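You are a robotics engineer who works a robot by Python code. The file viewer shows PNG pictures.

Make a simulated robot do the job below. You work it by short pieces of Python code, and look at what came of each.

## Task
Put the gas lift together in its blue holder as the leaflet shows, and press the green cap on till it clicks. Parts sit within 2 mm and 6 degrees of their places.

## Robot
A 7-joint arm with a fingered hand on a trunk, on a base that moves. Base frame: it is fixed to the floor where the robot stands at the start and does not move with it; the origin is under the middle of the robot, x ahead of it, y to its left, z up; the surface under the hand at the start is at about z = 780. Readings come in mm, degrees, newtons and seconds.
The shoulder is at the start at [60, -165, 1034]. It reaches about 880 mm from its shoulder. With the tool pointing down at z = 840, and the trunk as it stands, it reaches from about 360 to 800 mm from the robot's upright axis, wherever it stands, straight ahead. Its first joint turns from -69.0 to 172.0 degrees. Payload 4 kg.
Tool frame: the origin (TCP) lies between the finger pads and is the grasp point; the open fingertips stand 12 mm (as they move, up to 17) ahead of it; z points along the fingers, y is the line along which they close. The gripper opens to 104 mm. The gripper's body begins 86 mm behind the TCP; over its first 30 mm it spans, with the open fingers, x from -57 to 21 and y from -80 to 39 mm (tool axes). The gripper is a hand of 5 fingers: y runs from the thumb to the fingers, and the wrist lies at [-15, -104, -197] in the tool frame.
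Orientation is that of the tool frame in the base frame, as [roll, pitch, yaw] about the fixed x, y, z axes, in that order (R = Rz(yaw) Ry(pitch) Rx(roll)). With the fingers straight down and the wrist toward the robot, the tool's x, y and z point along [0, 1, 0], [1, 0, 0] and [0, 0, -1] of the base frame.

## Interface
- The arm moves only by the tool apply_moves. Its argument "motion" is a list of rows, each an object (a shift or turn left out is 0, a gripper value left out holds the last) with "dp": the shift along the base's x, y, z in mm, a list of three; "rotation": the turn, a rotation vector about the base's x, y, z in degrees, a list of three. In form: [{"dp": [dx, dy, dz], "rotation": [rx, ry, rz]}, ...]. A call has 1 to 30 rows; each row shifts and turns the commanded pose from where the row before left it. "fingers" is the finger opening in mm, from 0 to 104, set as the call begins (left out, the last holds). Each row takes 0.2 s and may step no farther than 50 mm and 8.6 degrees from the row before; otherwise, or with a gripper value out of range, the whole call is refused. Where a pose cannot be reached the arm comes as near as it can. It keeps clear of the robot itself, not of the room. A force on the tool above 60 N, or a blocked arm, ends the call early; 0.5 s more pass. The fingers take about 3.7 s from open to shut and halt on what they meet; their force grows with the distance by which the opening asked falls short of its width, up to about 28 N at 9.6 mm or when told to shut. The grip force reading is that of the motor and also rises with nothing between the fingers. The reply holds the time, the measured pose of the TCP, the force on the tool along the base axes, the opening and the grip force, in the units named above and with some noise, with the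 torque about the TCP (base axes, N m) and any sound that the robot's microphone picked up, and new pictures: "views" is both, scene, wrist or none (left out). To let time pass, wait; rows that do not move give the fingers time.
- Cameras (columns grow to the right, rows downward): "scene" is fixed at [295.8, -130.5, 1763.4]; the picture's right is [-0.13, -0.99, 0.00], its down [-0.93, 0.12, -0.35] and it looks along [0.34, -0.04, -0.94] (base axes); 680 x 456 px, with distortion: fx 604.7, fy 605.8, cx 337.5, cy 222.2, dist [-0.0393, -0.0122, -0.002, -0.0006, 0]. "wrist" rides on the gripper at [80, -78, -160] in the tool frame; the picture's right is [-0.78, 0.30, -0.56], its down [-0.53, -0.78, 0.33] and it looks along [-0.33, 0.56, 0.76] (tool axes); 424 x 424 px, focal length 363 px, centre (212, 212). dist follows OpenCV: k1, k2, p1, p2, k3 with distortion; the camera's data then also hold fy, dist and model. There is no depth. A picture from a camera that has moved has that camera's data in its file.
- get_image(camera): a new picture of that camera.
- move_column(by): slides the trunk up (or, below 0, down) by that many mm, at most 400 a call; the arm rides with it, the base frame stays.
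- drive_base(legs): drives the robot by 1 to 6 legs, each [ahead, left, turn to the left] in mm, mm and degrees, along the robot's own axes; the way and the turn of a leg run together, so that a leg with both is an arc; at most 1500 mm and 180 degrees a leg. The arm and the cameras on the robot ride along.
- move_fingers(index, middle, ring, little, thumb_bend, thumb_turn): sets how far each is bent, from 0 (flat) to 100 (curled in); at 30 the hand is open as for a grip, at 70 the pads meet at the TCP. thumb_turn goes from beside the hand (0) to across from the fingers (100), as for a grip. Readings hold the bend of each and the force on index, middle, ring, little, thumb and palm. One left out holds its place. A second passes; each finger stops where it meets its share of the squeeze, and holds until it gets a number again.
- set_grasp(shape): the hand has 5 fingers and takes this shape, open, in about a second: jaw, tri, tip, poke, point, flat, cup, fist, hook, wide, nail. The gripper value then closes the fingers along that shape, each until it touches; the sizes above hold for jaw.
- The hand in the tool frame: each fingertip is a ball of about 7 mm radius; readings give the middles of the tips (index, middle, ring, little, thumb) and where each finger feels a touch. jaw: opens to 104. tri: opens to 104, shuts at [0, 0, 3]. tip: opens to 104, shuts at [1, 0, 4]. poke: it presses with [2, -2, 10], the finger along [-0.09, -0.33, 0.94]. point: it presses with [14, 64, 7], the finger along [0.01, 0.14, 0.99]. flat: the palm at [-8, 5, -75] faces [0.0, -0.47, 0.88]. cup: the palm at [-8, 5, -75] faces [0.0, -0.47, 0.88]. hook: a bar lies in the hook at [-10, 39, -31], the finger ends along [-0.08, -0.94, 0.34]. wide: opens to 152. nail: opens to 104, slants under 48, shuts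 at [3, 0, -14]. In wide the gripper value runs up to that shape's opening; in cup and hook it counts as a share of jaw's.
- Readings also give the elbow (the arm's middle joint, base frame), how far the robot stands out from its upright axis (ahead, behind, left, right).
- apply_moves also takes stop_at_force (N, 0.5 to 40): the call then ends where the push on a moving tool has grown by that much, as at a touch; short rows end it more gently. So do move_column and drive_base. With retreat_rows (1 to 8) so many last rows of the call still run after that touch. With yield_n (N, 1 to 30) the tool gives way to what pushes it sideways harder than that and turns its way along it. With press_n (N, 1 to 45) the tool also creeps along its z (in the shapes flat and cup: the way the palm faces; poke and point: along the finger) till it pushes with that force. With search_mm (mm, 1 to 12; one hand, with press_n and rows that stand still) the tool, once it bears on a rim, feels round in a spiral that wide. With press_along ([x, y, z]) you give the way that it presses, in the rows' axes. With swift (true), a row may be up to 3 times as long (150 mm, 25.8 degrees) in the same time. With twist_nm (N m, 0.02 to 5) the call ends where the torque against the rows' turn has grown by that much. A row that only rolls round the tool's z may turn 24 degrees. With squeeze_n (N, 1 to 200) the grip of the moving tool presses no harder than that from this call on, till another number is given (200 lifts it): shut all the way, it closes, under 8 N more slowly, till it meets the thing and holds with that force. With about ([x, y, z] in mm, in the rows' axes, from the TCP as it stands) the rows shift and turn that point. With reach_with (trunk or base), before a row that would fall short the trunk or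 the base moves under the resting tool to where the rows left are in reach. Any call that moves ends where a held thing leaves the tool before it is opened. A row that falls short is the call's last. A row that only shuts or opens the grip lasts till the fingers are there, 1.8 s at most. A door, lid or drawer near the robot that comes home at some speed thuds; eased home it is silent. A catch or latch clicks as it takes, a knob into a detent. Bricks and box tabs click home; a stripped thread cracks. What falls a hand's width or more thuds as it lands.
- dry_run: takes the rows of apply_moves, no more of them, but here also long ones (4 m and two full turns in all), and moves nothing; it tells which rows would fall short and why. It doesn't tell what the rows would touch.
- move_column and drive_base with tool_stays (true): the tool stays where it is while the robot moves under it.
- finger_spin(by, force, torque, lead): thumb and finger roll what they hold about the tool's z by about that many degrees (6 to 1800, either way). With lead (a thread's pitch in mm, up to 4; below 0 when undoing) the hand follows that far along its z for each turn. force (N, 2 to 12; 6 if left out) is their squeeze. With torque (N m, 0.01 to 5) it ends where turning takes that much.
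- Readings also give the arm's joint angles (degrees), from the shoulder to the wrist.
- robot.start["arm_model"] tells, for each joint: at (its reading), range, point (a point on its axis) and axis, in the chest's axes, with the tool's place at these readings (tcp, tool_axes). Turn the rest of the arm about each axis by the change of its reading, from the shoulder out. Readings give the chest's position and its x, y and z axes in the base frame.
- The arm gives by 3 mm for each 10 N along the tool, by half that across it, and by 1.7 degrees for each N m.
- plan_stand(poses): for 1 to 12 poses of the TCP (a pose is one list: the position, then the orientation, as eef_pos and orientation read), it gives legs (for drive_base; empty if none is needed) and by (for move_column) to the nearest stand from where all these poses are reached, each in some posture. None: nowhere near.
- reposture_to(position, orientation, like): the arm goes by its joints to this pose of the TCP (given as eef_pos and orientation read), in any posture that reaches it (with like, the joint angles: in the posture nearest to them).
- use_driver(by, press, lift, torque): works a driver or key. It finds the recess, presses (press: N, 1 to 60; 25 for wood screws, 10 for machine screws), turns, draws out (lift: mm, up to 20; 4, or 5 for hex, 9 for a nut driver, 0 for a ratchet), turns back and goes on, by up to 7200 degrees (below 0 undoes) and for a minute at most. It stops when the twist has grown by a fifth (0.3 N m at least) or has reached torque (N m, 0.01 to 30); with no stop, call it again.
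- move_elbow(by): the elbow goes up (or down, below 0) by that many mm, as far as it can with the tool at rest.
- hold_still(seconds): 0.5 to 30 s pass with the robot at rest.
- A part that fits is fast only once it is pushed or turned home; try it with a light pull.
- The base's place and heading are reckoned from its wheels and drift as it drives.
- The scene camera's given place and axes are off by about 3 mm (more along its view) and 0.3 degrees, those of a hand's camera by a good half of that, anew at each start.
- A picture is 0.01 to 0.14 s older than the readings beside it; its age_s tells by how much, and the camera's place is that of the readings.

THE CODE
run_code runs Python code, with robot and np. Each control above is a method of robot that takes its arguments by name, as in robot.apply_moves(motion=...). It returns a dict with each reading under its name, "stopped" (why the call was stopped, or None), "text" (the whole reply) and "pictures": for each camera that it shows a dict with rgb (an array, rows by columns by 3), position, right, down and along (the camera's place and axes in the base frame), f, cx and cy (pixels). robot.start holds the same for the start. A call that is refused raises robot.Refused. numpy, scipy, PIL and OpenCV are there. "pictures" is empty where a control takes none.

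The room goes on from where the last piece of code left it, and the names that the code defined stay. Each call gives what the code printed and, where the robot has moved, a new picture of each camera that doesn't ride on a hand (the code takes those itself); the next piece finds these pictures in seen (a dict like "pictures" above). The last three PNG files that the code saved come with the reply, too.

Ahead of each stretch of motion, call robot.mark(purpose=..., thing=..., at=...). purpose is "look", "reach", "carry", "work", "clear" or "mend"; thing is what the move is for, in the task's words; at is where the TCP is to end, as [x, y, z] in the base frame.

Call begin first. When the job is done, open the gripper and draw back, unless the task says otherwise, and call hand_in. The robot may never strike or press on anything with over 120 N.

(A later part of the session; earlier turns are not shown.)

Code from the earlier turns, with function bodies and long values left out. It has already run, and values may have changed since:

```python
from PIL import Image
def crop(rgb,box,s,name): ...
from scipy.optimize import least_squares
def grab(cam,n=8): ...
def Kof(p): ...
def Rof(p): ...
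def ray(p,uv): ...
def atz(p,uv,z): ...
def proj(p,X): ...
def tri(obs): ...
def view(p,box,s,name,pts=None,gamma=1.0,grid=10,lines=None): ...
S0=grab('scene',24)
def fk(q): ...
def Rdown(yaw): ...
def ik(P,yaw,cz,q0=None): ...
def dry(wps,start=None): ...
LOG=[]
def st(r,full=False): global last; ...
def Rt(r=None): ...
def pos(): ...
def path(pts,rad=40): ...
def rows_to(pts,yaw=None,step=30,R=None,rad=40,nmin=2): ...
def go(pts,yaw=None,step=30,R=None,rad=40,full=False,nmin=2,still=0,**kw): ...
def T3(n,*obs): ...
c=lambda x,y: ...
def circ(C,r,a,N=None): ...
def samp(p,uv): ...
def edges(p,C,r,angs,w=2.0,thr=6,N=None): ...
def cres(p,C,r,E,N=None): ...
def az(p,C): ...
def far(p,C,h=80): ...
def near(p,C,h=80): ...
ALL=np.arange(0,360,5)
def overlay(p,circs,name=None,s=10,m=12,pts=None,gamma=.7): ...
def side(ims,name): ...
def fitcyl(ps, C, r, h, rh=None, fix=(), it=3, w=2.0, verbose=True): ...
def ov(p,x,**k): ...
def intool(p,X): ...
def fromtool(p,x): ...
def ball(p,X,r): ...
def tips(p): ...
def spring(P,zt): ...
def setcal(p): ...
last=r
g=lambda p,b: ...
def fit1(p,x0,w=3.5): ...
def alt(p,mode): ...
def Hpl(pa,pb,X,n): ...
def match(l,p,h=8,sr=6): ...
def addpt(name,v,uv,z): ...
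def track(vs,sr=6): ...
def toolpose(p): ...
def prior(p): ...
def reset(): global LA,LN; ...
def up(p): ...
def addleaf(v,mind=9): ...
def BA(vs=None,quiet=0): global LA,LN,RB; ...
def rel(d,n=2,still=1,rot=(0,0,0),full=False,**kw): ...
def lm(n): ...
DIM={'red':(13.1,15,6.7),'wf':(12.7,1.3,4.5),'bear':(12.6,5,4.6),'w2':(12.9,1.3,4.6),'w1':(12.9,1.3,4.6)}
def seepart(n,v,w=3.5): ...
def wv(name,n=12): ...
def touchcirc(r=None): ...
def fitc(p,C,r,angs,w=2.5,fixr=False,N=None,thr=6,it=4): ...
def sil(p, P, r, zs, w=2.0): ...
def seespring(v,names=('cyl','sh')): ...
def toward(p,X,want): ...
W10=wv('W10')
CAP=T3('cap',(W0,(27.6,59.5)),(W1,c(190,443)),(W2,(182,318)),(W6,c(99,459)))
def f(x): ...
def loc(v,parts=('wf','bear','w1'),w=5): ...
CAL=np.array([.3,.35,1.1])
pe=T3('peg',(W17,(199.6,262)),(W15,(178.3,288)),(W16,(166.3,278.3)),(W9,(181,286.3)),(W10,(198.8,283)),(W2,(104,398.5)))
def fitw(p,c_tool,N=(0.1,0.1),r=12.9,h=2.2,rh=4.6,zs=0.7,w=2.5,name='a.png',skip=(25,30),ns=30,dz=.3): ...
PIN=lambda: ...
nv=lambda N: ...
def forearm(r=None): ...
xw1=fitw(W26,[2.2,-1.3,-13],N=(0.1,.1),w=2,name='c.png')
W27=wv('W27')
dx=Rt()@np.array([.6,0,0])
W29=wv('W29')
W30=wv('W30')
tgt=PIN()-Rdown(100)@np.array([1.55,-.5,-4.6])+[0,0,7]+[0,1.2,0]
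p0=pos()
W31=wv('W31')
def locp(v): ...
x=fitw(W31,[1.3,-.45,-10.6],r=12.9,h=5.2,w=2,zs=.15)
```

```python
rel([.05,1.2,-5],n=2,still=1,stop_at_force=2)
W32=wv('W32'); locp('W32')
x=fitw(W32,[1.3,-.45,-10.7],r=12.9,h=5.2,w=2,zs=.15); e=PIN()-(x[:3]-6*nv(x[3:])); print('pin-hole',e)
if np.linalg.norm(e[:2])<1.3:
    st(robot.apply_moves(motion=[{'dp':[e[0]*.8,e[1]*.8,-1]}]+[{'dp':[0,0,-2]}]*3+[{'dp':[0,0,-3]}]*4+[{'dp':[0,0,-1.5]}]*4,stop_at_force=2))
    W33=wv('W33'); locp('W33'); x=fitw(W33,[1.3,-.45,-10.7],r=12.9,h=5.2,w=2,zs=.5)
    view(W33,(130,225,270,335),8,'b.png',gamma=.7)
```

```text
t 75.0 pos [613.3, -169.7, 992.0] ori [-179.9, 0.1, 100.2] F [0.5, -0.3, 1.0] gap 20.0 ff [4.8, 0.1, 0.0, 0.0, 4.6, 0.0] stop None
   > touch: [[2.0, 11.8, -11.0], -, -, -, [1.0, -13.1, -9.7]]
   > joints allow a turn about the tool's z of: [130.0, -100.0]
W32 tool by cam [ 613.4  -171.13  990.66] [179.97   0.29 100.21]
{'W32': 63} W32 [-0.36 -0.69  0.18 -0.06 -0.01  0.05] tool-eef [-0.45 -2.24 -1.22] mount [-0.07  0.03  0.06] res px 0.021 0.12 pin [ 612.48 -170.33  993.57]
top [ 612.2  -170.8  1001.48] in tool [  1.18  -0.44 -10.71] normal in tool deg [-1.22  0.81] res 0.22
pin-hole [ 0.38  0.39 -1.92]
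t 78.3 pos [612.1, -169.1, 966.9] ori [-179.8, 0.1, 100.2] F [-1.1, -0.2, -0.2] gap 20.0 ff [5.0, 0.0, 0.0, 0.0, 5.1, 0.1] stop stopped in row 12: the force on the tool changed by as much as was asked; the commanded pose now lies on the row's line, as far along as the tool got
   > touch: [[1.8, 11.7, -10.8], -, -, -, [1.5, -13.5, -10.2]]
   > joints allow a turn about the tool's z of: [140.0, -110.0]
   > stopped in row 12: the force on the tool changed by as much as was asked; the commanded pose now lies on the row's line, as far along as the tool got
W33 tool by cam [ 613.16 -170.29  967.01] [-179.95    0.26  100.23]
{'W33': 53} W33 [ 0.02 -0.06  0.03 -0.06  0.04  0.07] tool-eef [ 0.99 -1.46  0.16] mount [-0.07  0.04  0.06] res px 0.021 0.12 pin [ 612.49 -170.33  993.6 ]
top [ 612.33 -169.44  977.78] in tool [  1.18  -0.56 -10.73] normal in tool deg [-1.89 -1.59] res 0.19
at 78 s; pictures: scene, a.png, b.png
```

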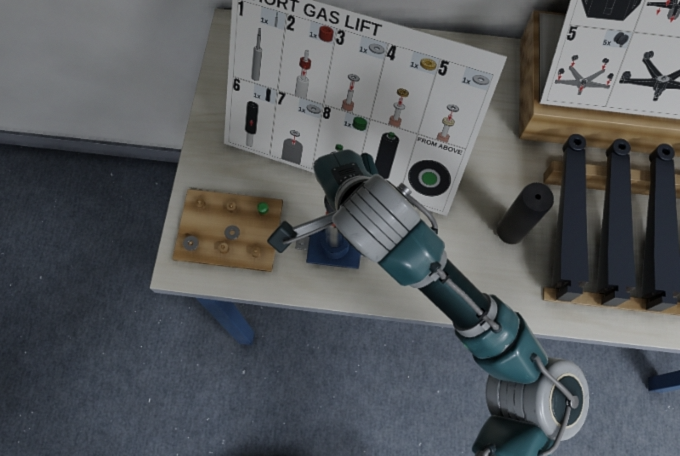

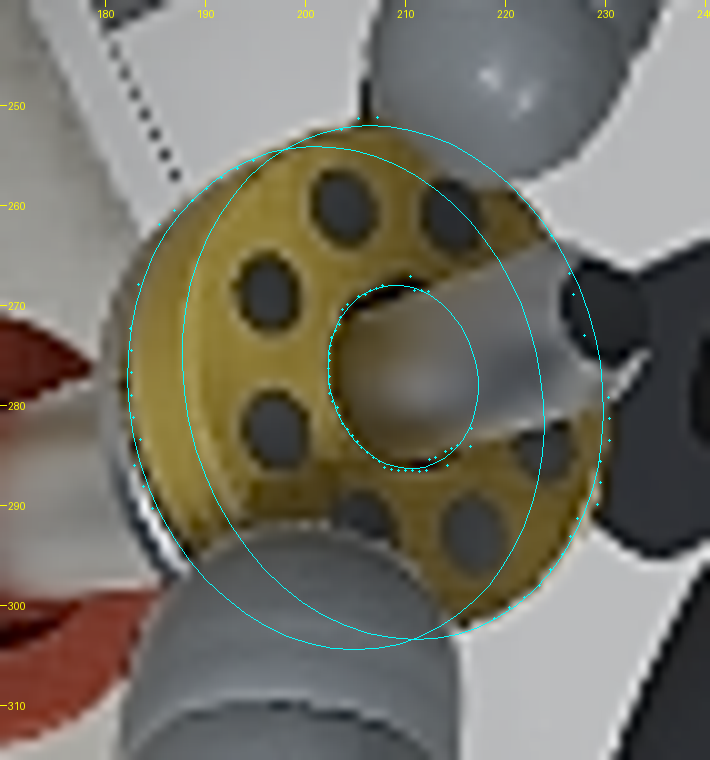

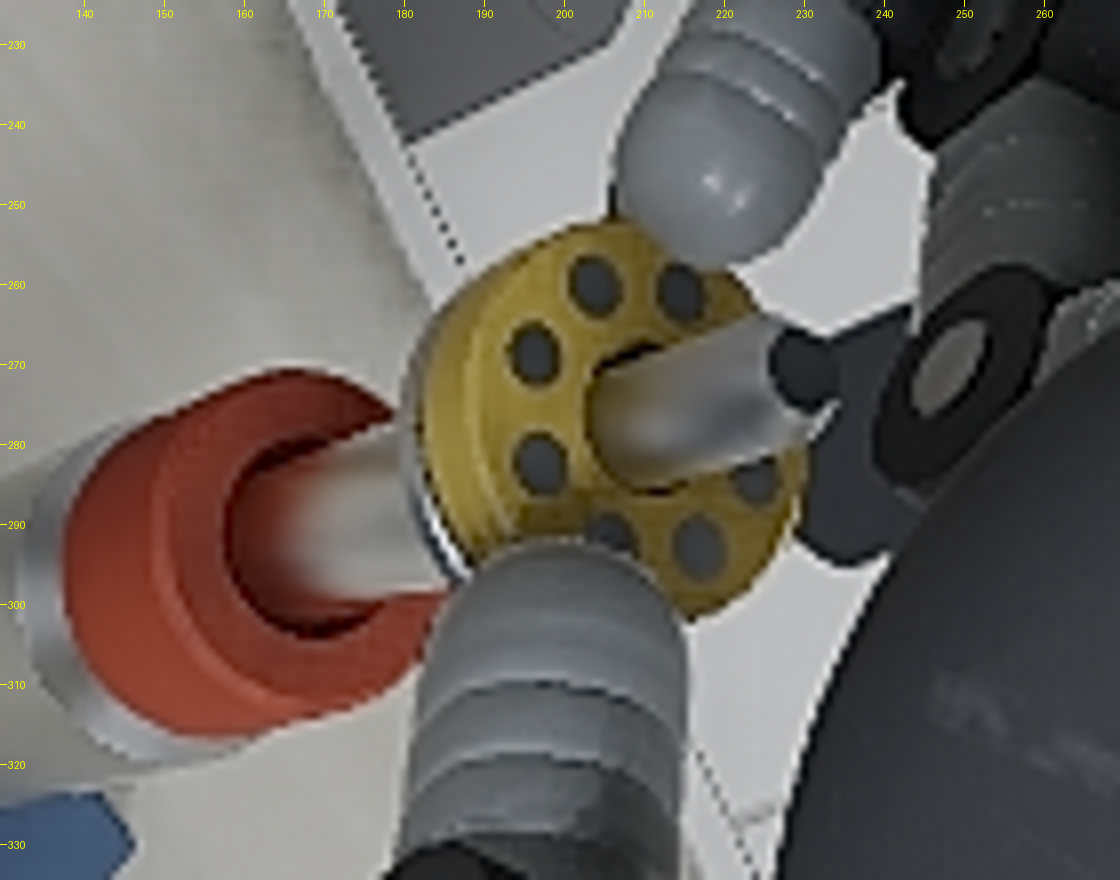

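```python
robot.mark(purpose='clear',thing='bearing',at=[613,-170,1005])
st(robot.apply_moves(motion=[{'dp':[0,0,0]}],fingers=37))
W34=wv('W34'); view(W34,(130,225,270,335),7,'b.png',gamma=.7)
robot.mark(purpose='reach',thing='second washer',at=[657,1,781])
tgt=lm('wf')['X']-Rdown(110.5)@(np.array([1.8,-.9,0])+CAL)+[0,1,0]; tgt[2]=808
p0=pos()
go([p0+[0,0,62],[645,-45,990],tgt+[0,0,50],tgt],yaw=110.5,step=32,rad=35,still=1)
forearm()
W35=wv('W35'); loc('W35',parts=('wf','w1')); print(intool(W35,lm('wf')['X'])-CAL)
for n,X in [('red post',[700,-1,801.5]),('B',[628,17,801.5]),('w2 post',pe),('cap',CAP)]: print(n,intool(W35,X))
view(W35,(0,0,424,424),2.4,'a.png',gamma=.7,grid=20,pts=np.vstack([proj(W35,circ(lm(n)['X'],DIM[n][0],ALL)) for n in ['w1','wf']]))
```

```text
t 79.8 pos [612.1, -169.1, 967.0] ori [-179.9, 0.1, 100.2] F [0.2, -0.3, -0.1] gap 36.0 ff [0.0, 0.1, 0.1, 0.1, 0.1, 0.1] stop None
   > mean force: [-0.35, 0.13, 0.01]
   > joints allow a turn about the tool's z of: [140.0, -110.0]
W34 tool by cam [ 613.12 -170.31  967.15] [-179.97    0.27  100.22]
t 83.2 pos [659.0, -0.1, 808.2] ori [-179.7, 0.1, 110.1] F [-0.7, 0.3, -0.2] gap 36.0 ff [0.1, 0.0, 0.0, 0.0, 0.1, 0.0] stop None
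   > joints allow a turn about the tool's z of: [120.0, -90.0]
wrist [ 567.34  -49.25 1005.77] elbow [ 360.3 -280.8  922.4] axis distance 114.0
W35 tool by cam [658.33  -0.53 809.58] [-179.66    0.24  110.12]
{'W35': 0} W33 [ 0.02 -0.06  0.03 -0.06  0.04  0.07] tool-eef [ 0.99 -1.46  0.16] mount [-0.07  0.04  0.06] res px 0.021 0.12
[ 2.92 -1.56 19.27]
red post [-14.74  39.02   7.91]
B [ 26.93 -22.4    8.1 ]
w2 post [-18.5  -53.11   8.55]
cap [-60.37   9.31   2.12]
at 83 s; pictures: scene, b.png, a.png
```

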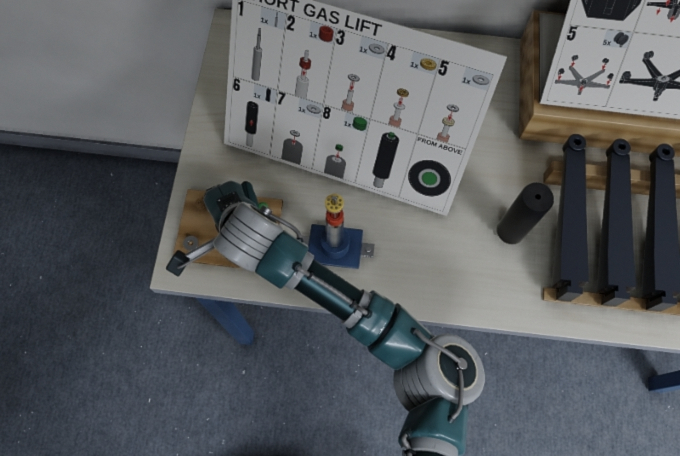

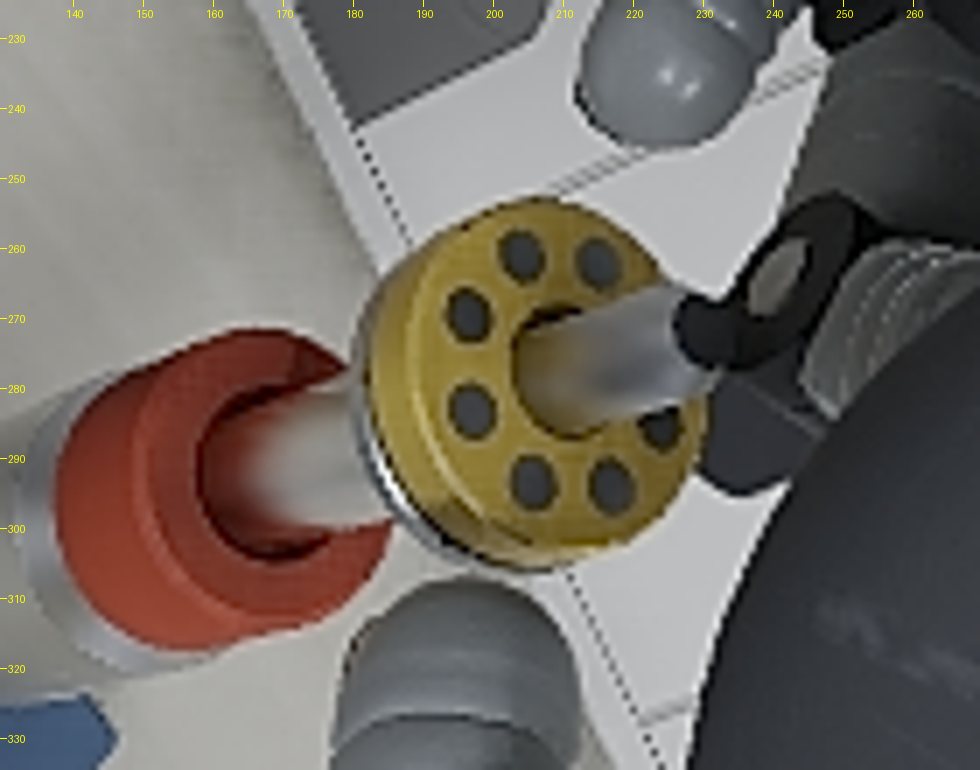

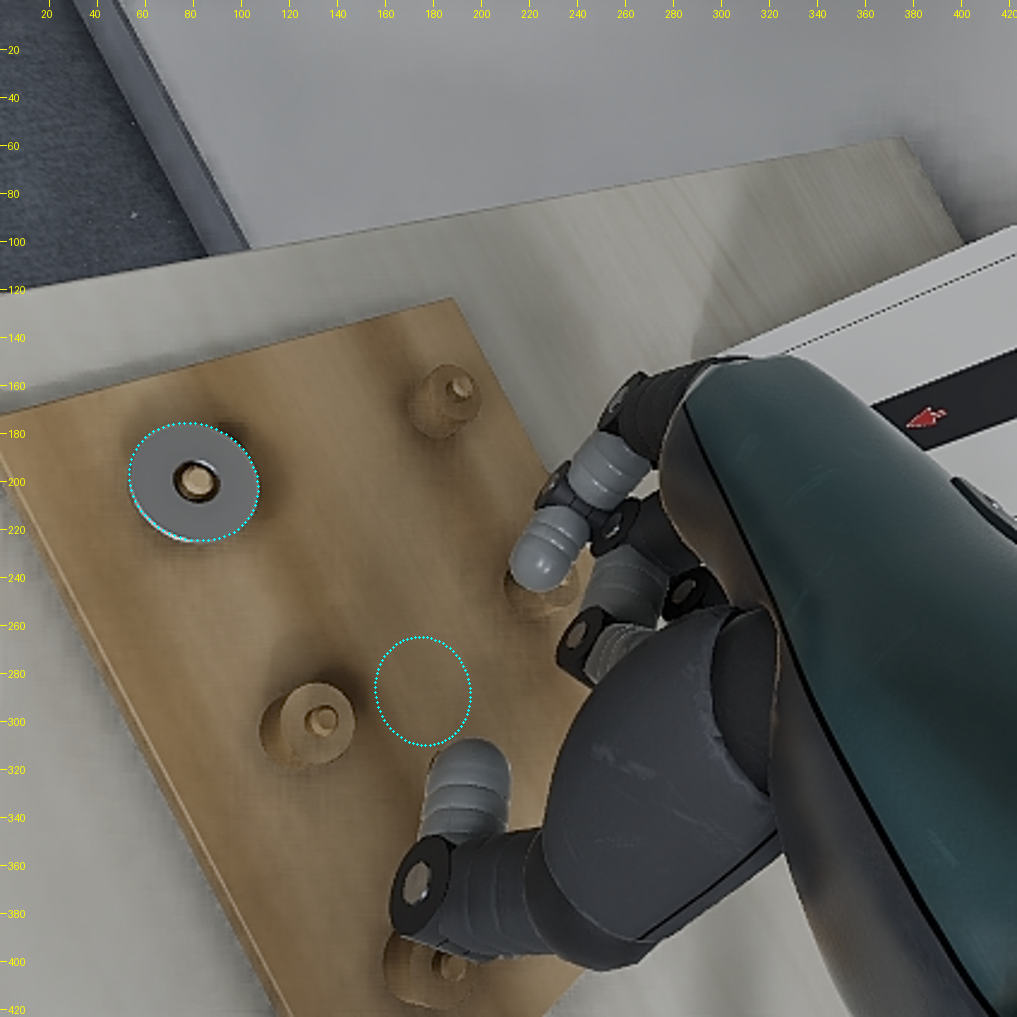

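```python
lm('wf')['obs'].pop('W35',None)
print(last['text']); print(LOG[-2]['text'][-300:])
S3=grab('scene',16)
view(S3,(140,150,420,320),5,'a.png',gamma=.7)
dif=np.abs(S3['fl']-S0['fl']).sum(2); Image.fromarray(np.clip(dif*3,0,255).astype(np.uint8)).resize((1360,912)).save('b.png')
view(W35,(140,220,340,424),5,'c.png',gamma=.6)
```

```text
time: 83.2
eef_pos: [659.0, -0.1, 808.2]
orientation: [-179.7, 0.1, 110.1]
force: [-0.7, 0.3, -0.2]
moment: [0.0, 0.01, 0.01]
finger_gap: 36.0
finger_force: 0.0
shape: nail
bend: [66.0, 93.0, 95.0, 96.0, 46.0, 100.0]
finger forces: [0.1, 0.0, 0.0, 0.0, 0.1, 0.0]
fingertips: [[1.7, 25.0, -13.6], [-9.0, -3.9, -47.0], [-25.1, -6.7, -55.8], [-36.1, -8.1, -61.4], [1.9, -26.5, -14.9]]
joint angles: [67.5, 22.4, -59.9, 83.9, 46.7, -75.9, 31.5]
elbow: [360.3, -280.8, 922.4]
joints allow a turn about the tool's z of: [120.0, -90.0]
trunk travel left (down, up): [-530.0, 380.0]
robot x, y, heading: [2.2, -0.6, 0.1]
stands out: [721.0, 240.0, 240.0, 360.0]
chest position: [3.6, -1.6, 1034.4]
chest axes: [[1.0, 0.0, -0.0032], [0.0, 1.0, 0.0017], [0.0032, -0.0017, 1.0]]
4]
joints allow a turn about the tool's z of: [140.0, -110.0]
trunk travel left (down, up): [-530.0, 380.0]
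robot x, y, heading: [2.2, -0.6, 0.1]
stands out: [677.0, 240.0, 240.0, 468.0]
chest position: [3.7, -2.1, 1034.8]
chest axes: [[1.0, 0.0, -0.0029], [0.0, 1.0, 0.0027], [0.0029, -0.0027, 1.0]]
at 83 s; pictures: a.png, b.png, c.png
```

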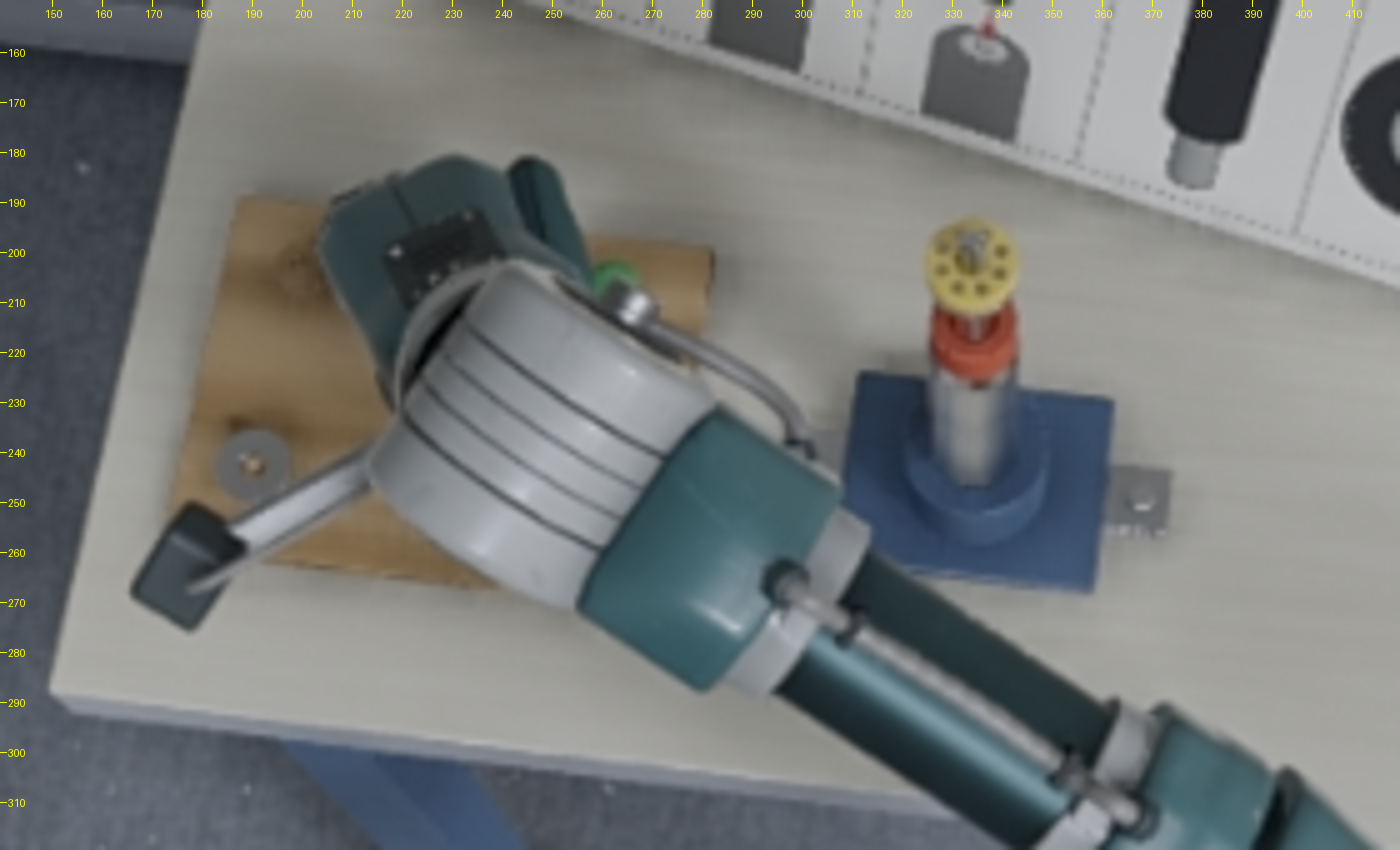

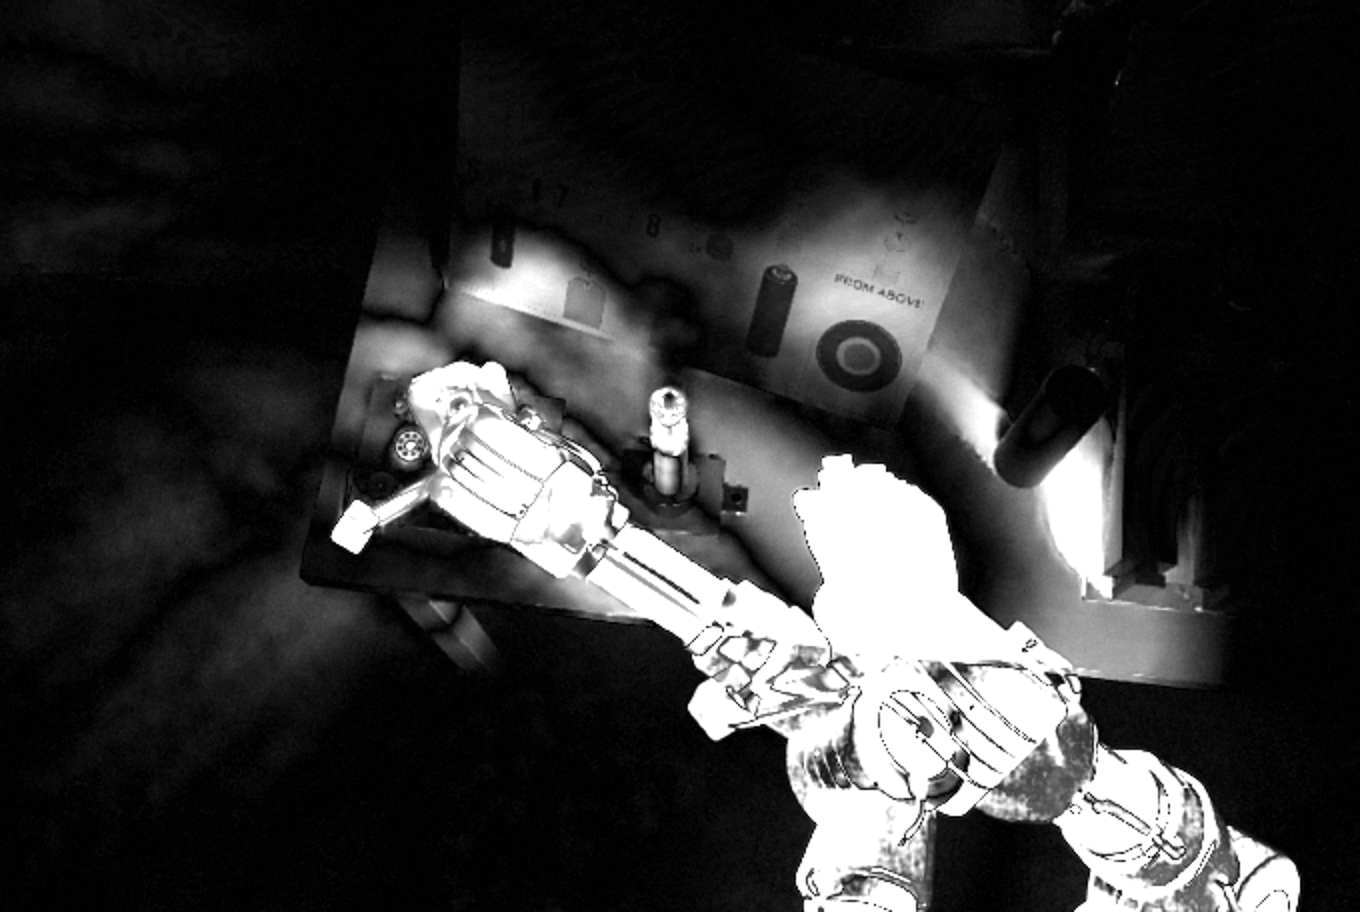

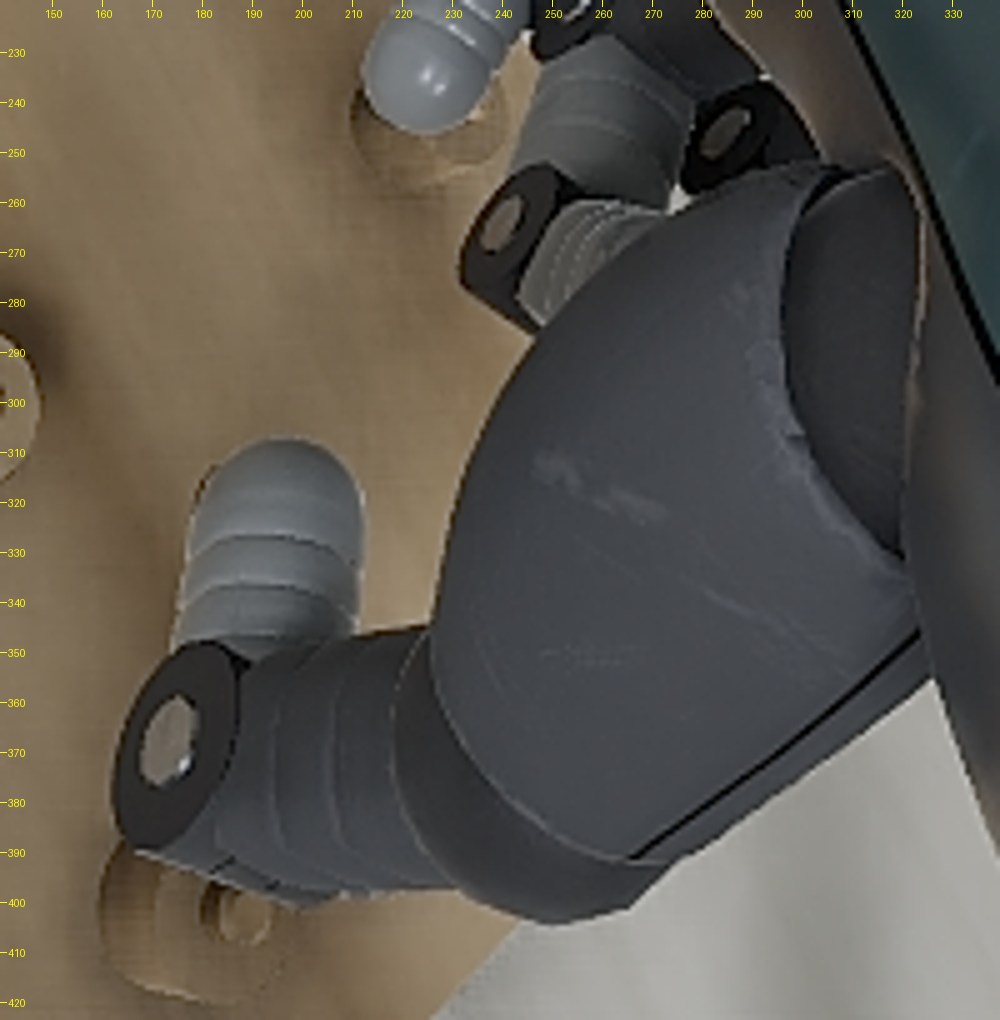

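```python
lm('wf')['gone']=True
robot.mark(purpose='reach',thing='second washer',at=[643,70,792])
tgt=lm('w1')['X']-Rdown(105)@(np.array([1.8,-.9,0])+CAL)+[0,1,0]; tgt[2]=806
go([(pos()+tgt)/2+[0,0,16],tgt],yaw=105,step=20,rad=35,still=2)
W36=wv('W36')
view(W36,(0,0,424,424),2.4,'a.png',gamma=.7,grid=20,pts=np.vstack([proj(W36,circ(lm(n)['X'],DIM[n][0],ALL)) for n in ['w1']]))
S4=grab('scene',16)
view(S4,(140,150,420,320),5,'b.png',gamma=.7)
x=fitw(W36,intool(W36,lm('w1')['X']),name='c.png',zs=1.2,ns=.5); print(intool(W36,x[:3])-CAL)
```

```text
t 85.0 pos [641.6, 70.3, 806.0] ori [179.9, 0.1, 105.2] F [0.2, 1.0, 0.2] gap 36.0 ff [0.1, 0.0, 0.0, 0.1, 0.1, 0.0] stop None
   > mean force: [0.13, 0.04, -0.03]
   > joints allow a turn about the tool's z of: [100.0, -100.0]
W36 tool by cam [641.07  70.42 805.25] [179.88   0.07 105.14]
top [641.62  70.82 800.43] in tool [0.25 0.62 4.82] normal in tool deg [-5.94  4.12] res 0.29
[-0.05  0.27  3.72]
at 85 s; pictures: scene, a.png, b.png, c.png
```

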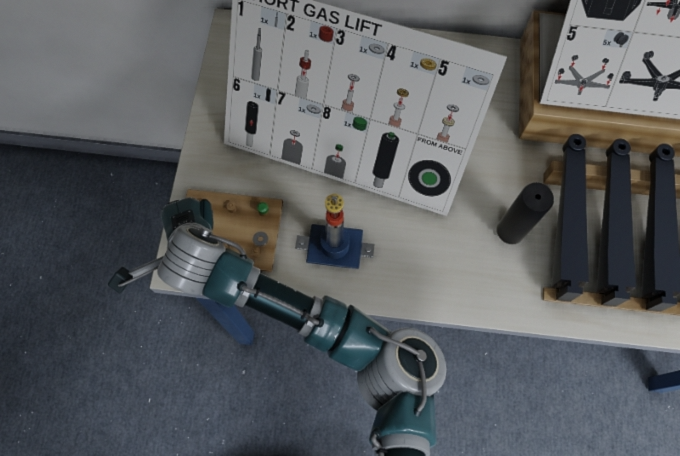

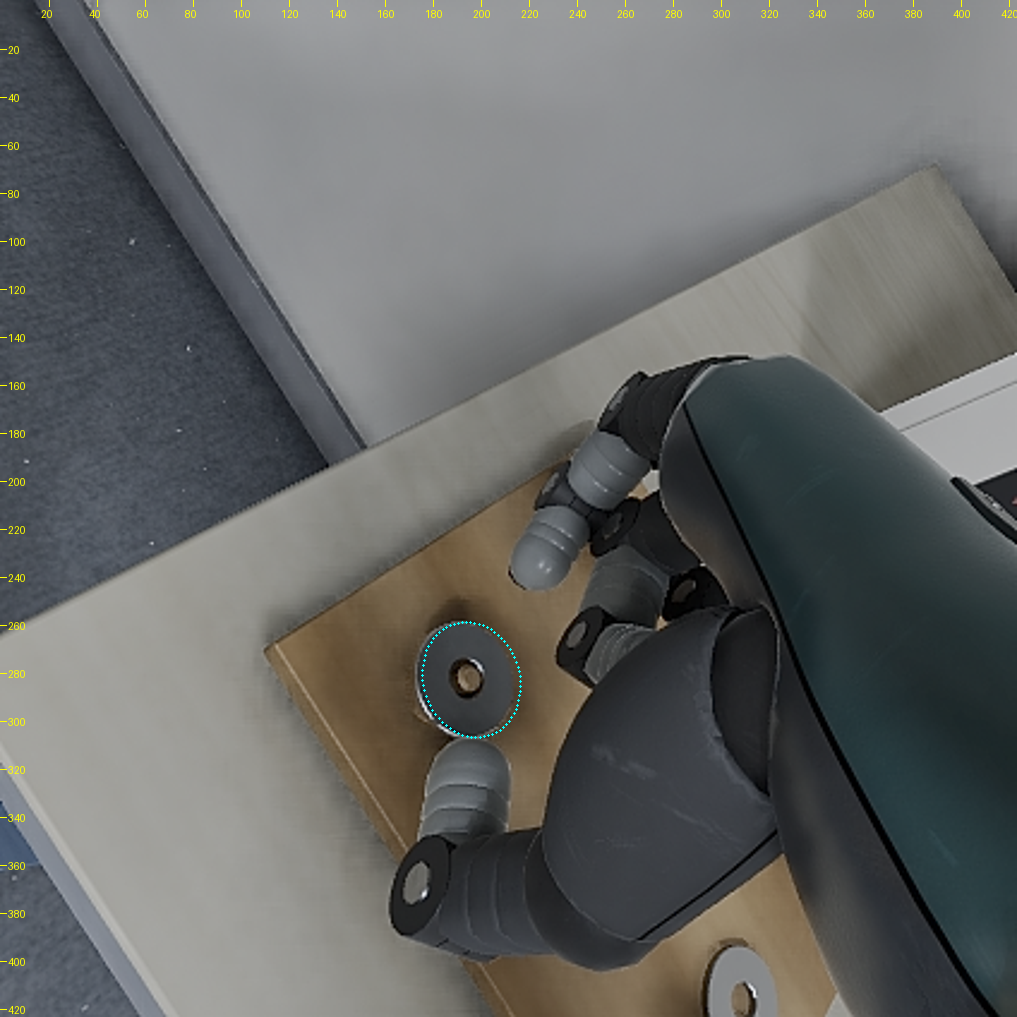

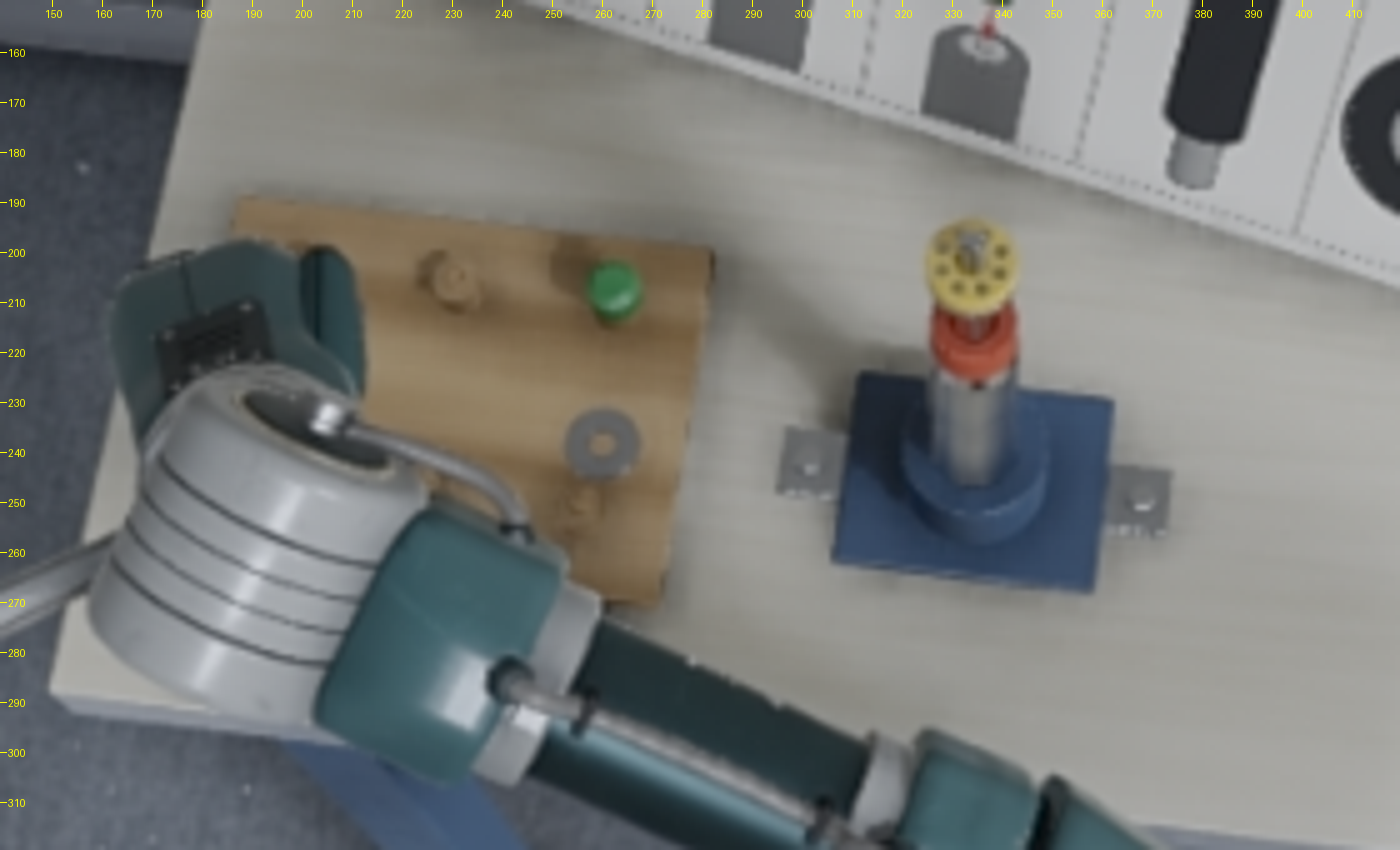

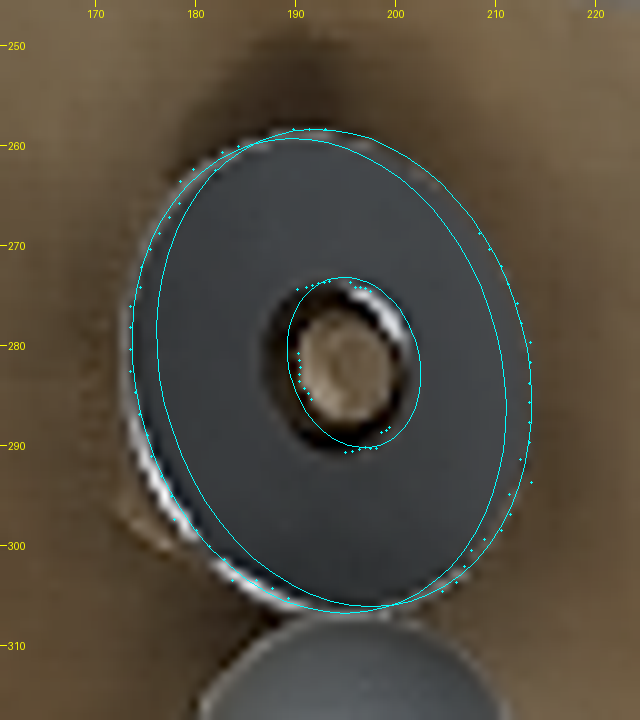

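```python
def chroma(p):
    q=dict(p); a=p['fl']; ch=np.clip((a[...,0]-a[...,2])/(a[...,0]+a[...,2]+12),0,.3)*400; q['fl']=np.dstack([ch]*3); return q
def fitflat(p,C,name='c.png',w=3.5,zfree=False):
    q=chroma(p); x=np.r_[C,12.9]; tu=proj(p,fromtool(p,p['st']['fingertips'][4]))[0]; iu=proj(p,fromtool(p,p['st']['fingertips'][0]))[0]
    for k in range(4):
        E=[edges(q,x[:3]-[0,0,.3],x[3],far(p,x[:3],85),w if k==0 else 1.5,thr=25),edges(q,x[:3]-[0,0,2.6],x[3],near(p,x[:3],85),w if k==0 else 1.5,thr=25)]
        E=[e[(np.linalg.norm(e-tu,axis=1)>21)&(np.linalg.norm(e-iu,axis=1)>16)] for e in E]
        f=lambda y:np.r_[cres(p,np.r_[y[:2],x[2]-.3],y[2],E[0]),cres(p,np.r_[y[:2],x[2]-2.6],y[2],E[1])]
        s=least_squares(f,x[[0,1,3]],loss='soft_l1',f_scale=.25,diff_step=1e-5); x[[0,1,3]]=s.x
    print('washer',x,'true in tool',intool(p,x[:3])-CAL,'res',np.median(abs(s.fun)).round(2),proj(p,x[:3]))
    overlay(p,[(x[:3]-[0,0,.3],x[3]),(x[:3]-[0,0,2.6],x[3]),(x[:3],4.6)],name,pts=np.vstack(E)); return x
fitflat(W10,lm('w2')['X'],None); fitflat(W27,np.r_[lm('w1')['X'][:2],800.9],None)
x=fitflat(W36,np.r_[lm('w1')['X'][:2],800.9],None)
d=toward(W36,x[:3],np.array([2.0,-.9,-10.6])+CAL); print(d)
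rel(d,n=3,still=2,stop_at_force=2)
W37=wv('W37'); x=fitflat(W37,x[:3]); 
view(W37,(150,200,280,370),6,'a.png',gamma=.7)
```

```text
washer [614.92 -36.45 800.81  12.74] true in tool [-1.27  0.26  2.53] res 0.41 [[198.94 282.34]]
washer [641.81  70.63 800.9   12.77] true in tool [46.27 -2.23 10.09] res 0.2 [[115.44 245.43]]
washer [640.8   71.36 800.9   12.58] true in tool [ 0.68 -0.38  3.25] res 0.37 [[195.   281.94]]
[  0.88  -1.15 -13.85]
t 86.2 pos [642.0, 68.3, 792.2] ori [179.9, 0.1, 105.2] F [-0.4, 0.3, 0.0] gap 36.0 ff [0.1, 0.0, 0.0, 0.1, 0.0, 0.1] stop None
   > mean force: [-0.34, -0.14, 0.22]
   > joints allow a turn about the tool's z of: [100.0, -100.0]
W37 tool by cam [642.54  69.61 792.05] [179.94  -0.02 105.13]
washer [641.9   71.2  800.9   12.66] true in tool [ 1.4  -0.55 -9.95] res 0.31 [[207.28 276.74]]
at 86 s; pictures: scene, c.png, a.png
```

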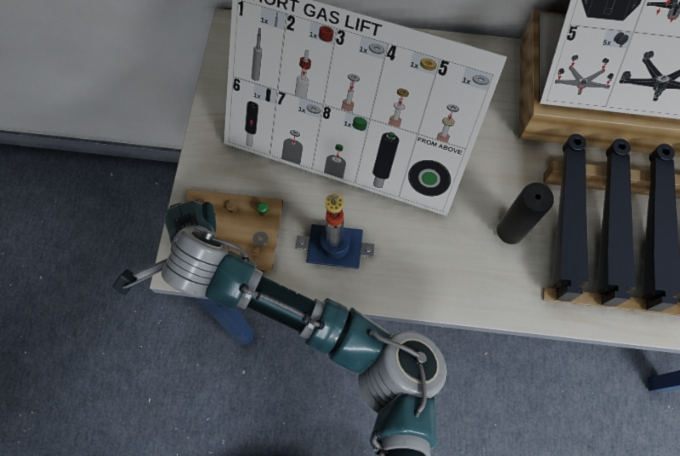

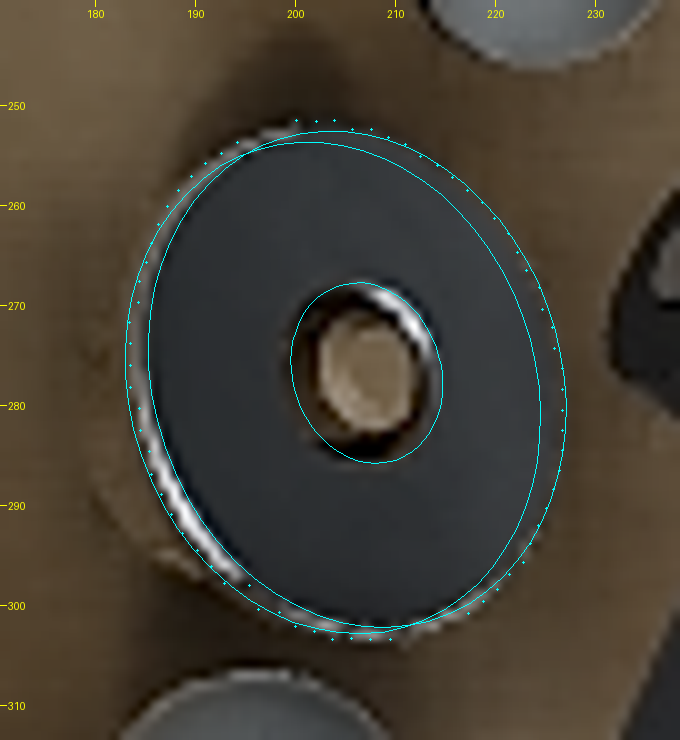

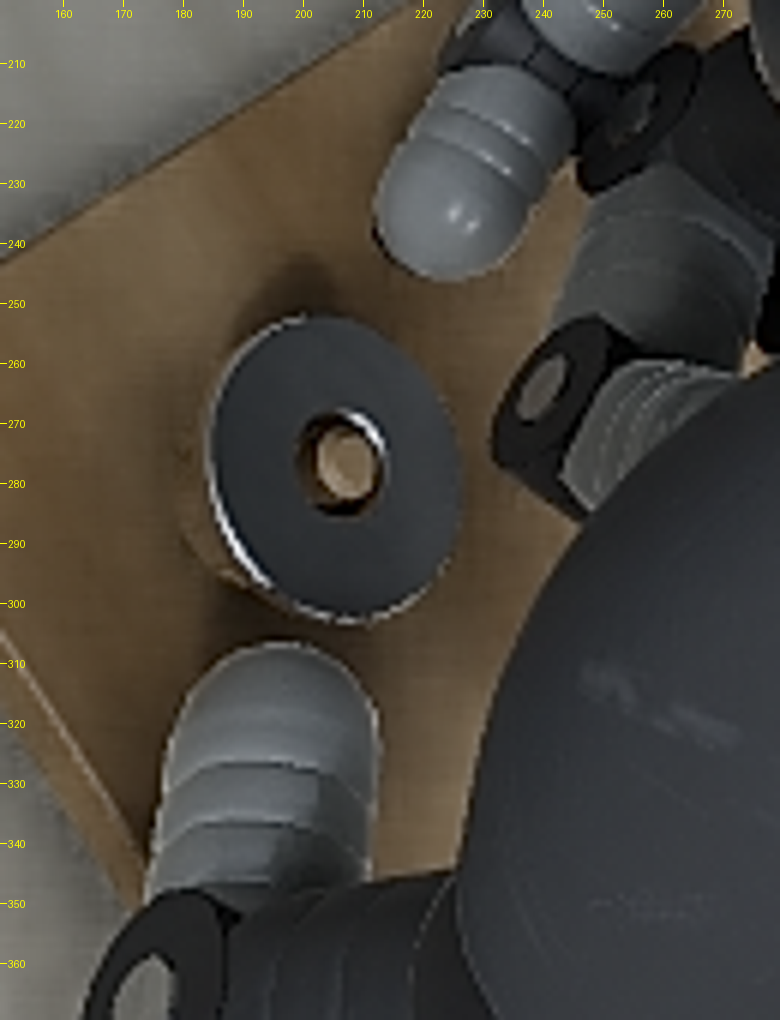

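```python
st(robot.apply_moves(motion=[{'dp':[0,0.1,-1.3]}]+[{'dp':[0,0,0]}]*6,fingers=18,squeeze_n=3.5),True)
W38=wv('W38')
view(W38,(150,200,280,370),6,'a.png',gamma=.7)
```

```text
time: 87.9
eef_pos: [641.8, 68.0, 792.3]
orientation: [179.9, 0.1, 105.2]
force: [-0.4, -1.8, 1.9]
mean force: [-0.15, -0.37, 0.97]
moment: [0.0, 0.01, 0.02]
finger_gap: 20.8
finger_force: 3.3
shape: nail
bend: [72.0, 97.0, 99.0, 100.0, 50.0, 100.0]
finger forces: [3.8, 0.0, 0.0, 0.1, 4.6, 0.1]
fingertips: [[2.3, 16.1, -13.8], [-9.8, -4.4, -53.1], [-24.8, -7.3, -61.2], [-36.7, -6.6, -67.3], [2.2, -19.8, -15.3]]
touch: [[2.1, 12.3, -10.3], -, -, -, [1.8, -13.5, -10.1]]
joint angles: [66.9, 14.2, -63.9, 82.9, 38.6, -78.5, 43.7]
elbow: [369.8, -231.9, 911.0]
joints allow a turn about the tool's z of: [100.0, -100.0]
trunk travel left (down, up): [-530.0, 380.0]
robot x, y, heading: [2.2, -0.6, 0.1]
stands out: [700.0, 240.0, 240.0, 308.0]
chest position: [2.5, -1.0, 1035.8]
chest axes: [[1.0, 0.0, -0.0028], [0.0, 1.0, 0.0013], [0.0028, -0.0013, 1.0]]
W38 tool by cam [642.32  69.37 792.21] [179.95  -0.04 105.13]
at 88 s; pictures: scene, a.png
```

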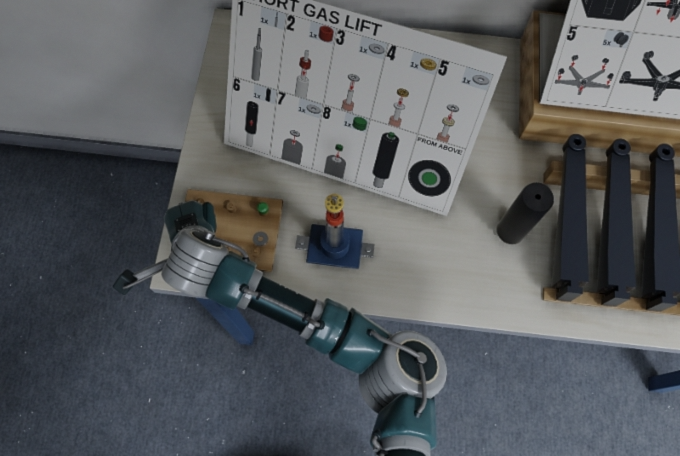

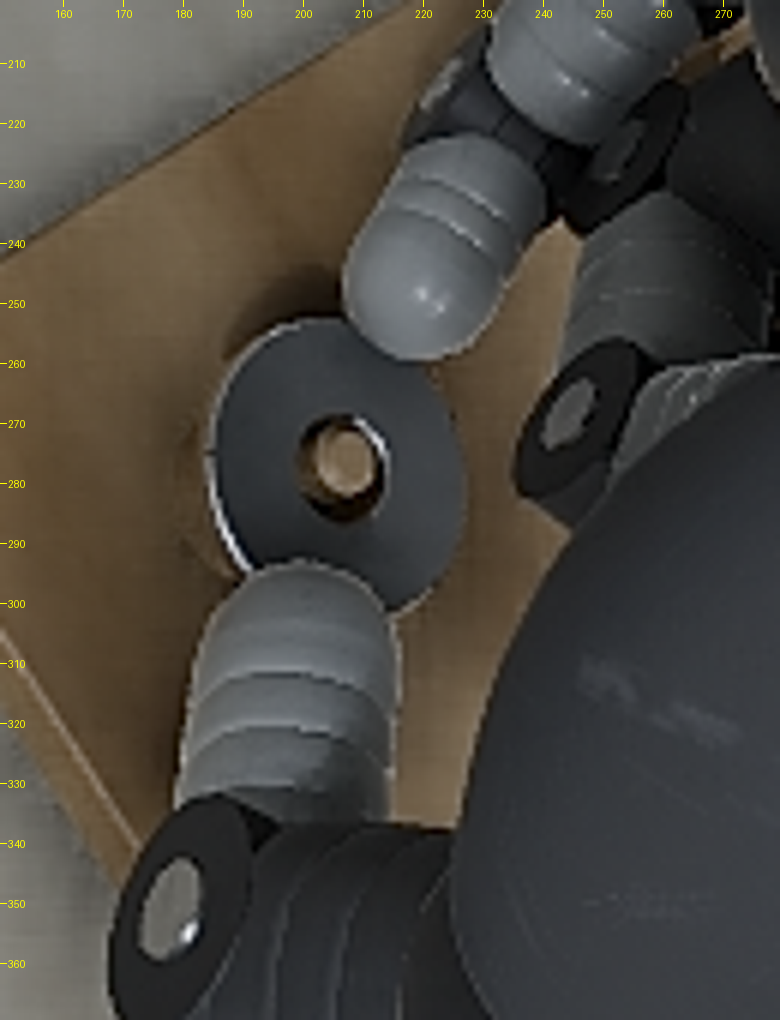

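```python
lm('w1')['gone']=True
robot.mark(purpose='carry',thing='second washer',at=[614,-171,972])
st(robot.apply_moves(motion=[{'dp':[0,0,5]},{'dp':[0,0,7]}]))
W39=wv('W39')
x=fitw(W39,[2.1,-.7,-8.8],zs=.3,w=1.5,name='c.png')
view(W39,(150,200,280,370),6,'a.png',gamma=.7)
```

```text
t 88.7 pos [642.9, 69.6, 802.7] ori [180.0, 0.1, 105.2] F [0.2, -0.7, 0.4] gap 20.6 ff [3.0, 0.0, 0.0, 0.1, 3.0, 0.0] stop None
   > touch: [[1.2, 11.8, -10.2], -, -, -, [2.1, -14.3, -8.5]]
   > joints allow a turn about the tool's z of: [100.0, -100.0]
W39 tool by cam [642.47  68.34 802.07] [179.88   0.01 105.17]
top [641.15  69.92 810.75] in tool [ 1.87 -0.84 -8.68] normal in tool deg [-3.05 -3.17] res 0.31
at 89 s; pictures: scene, c.png, a.png
```

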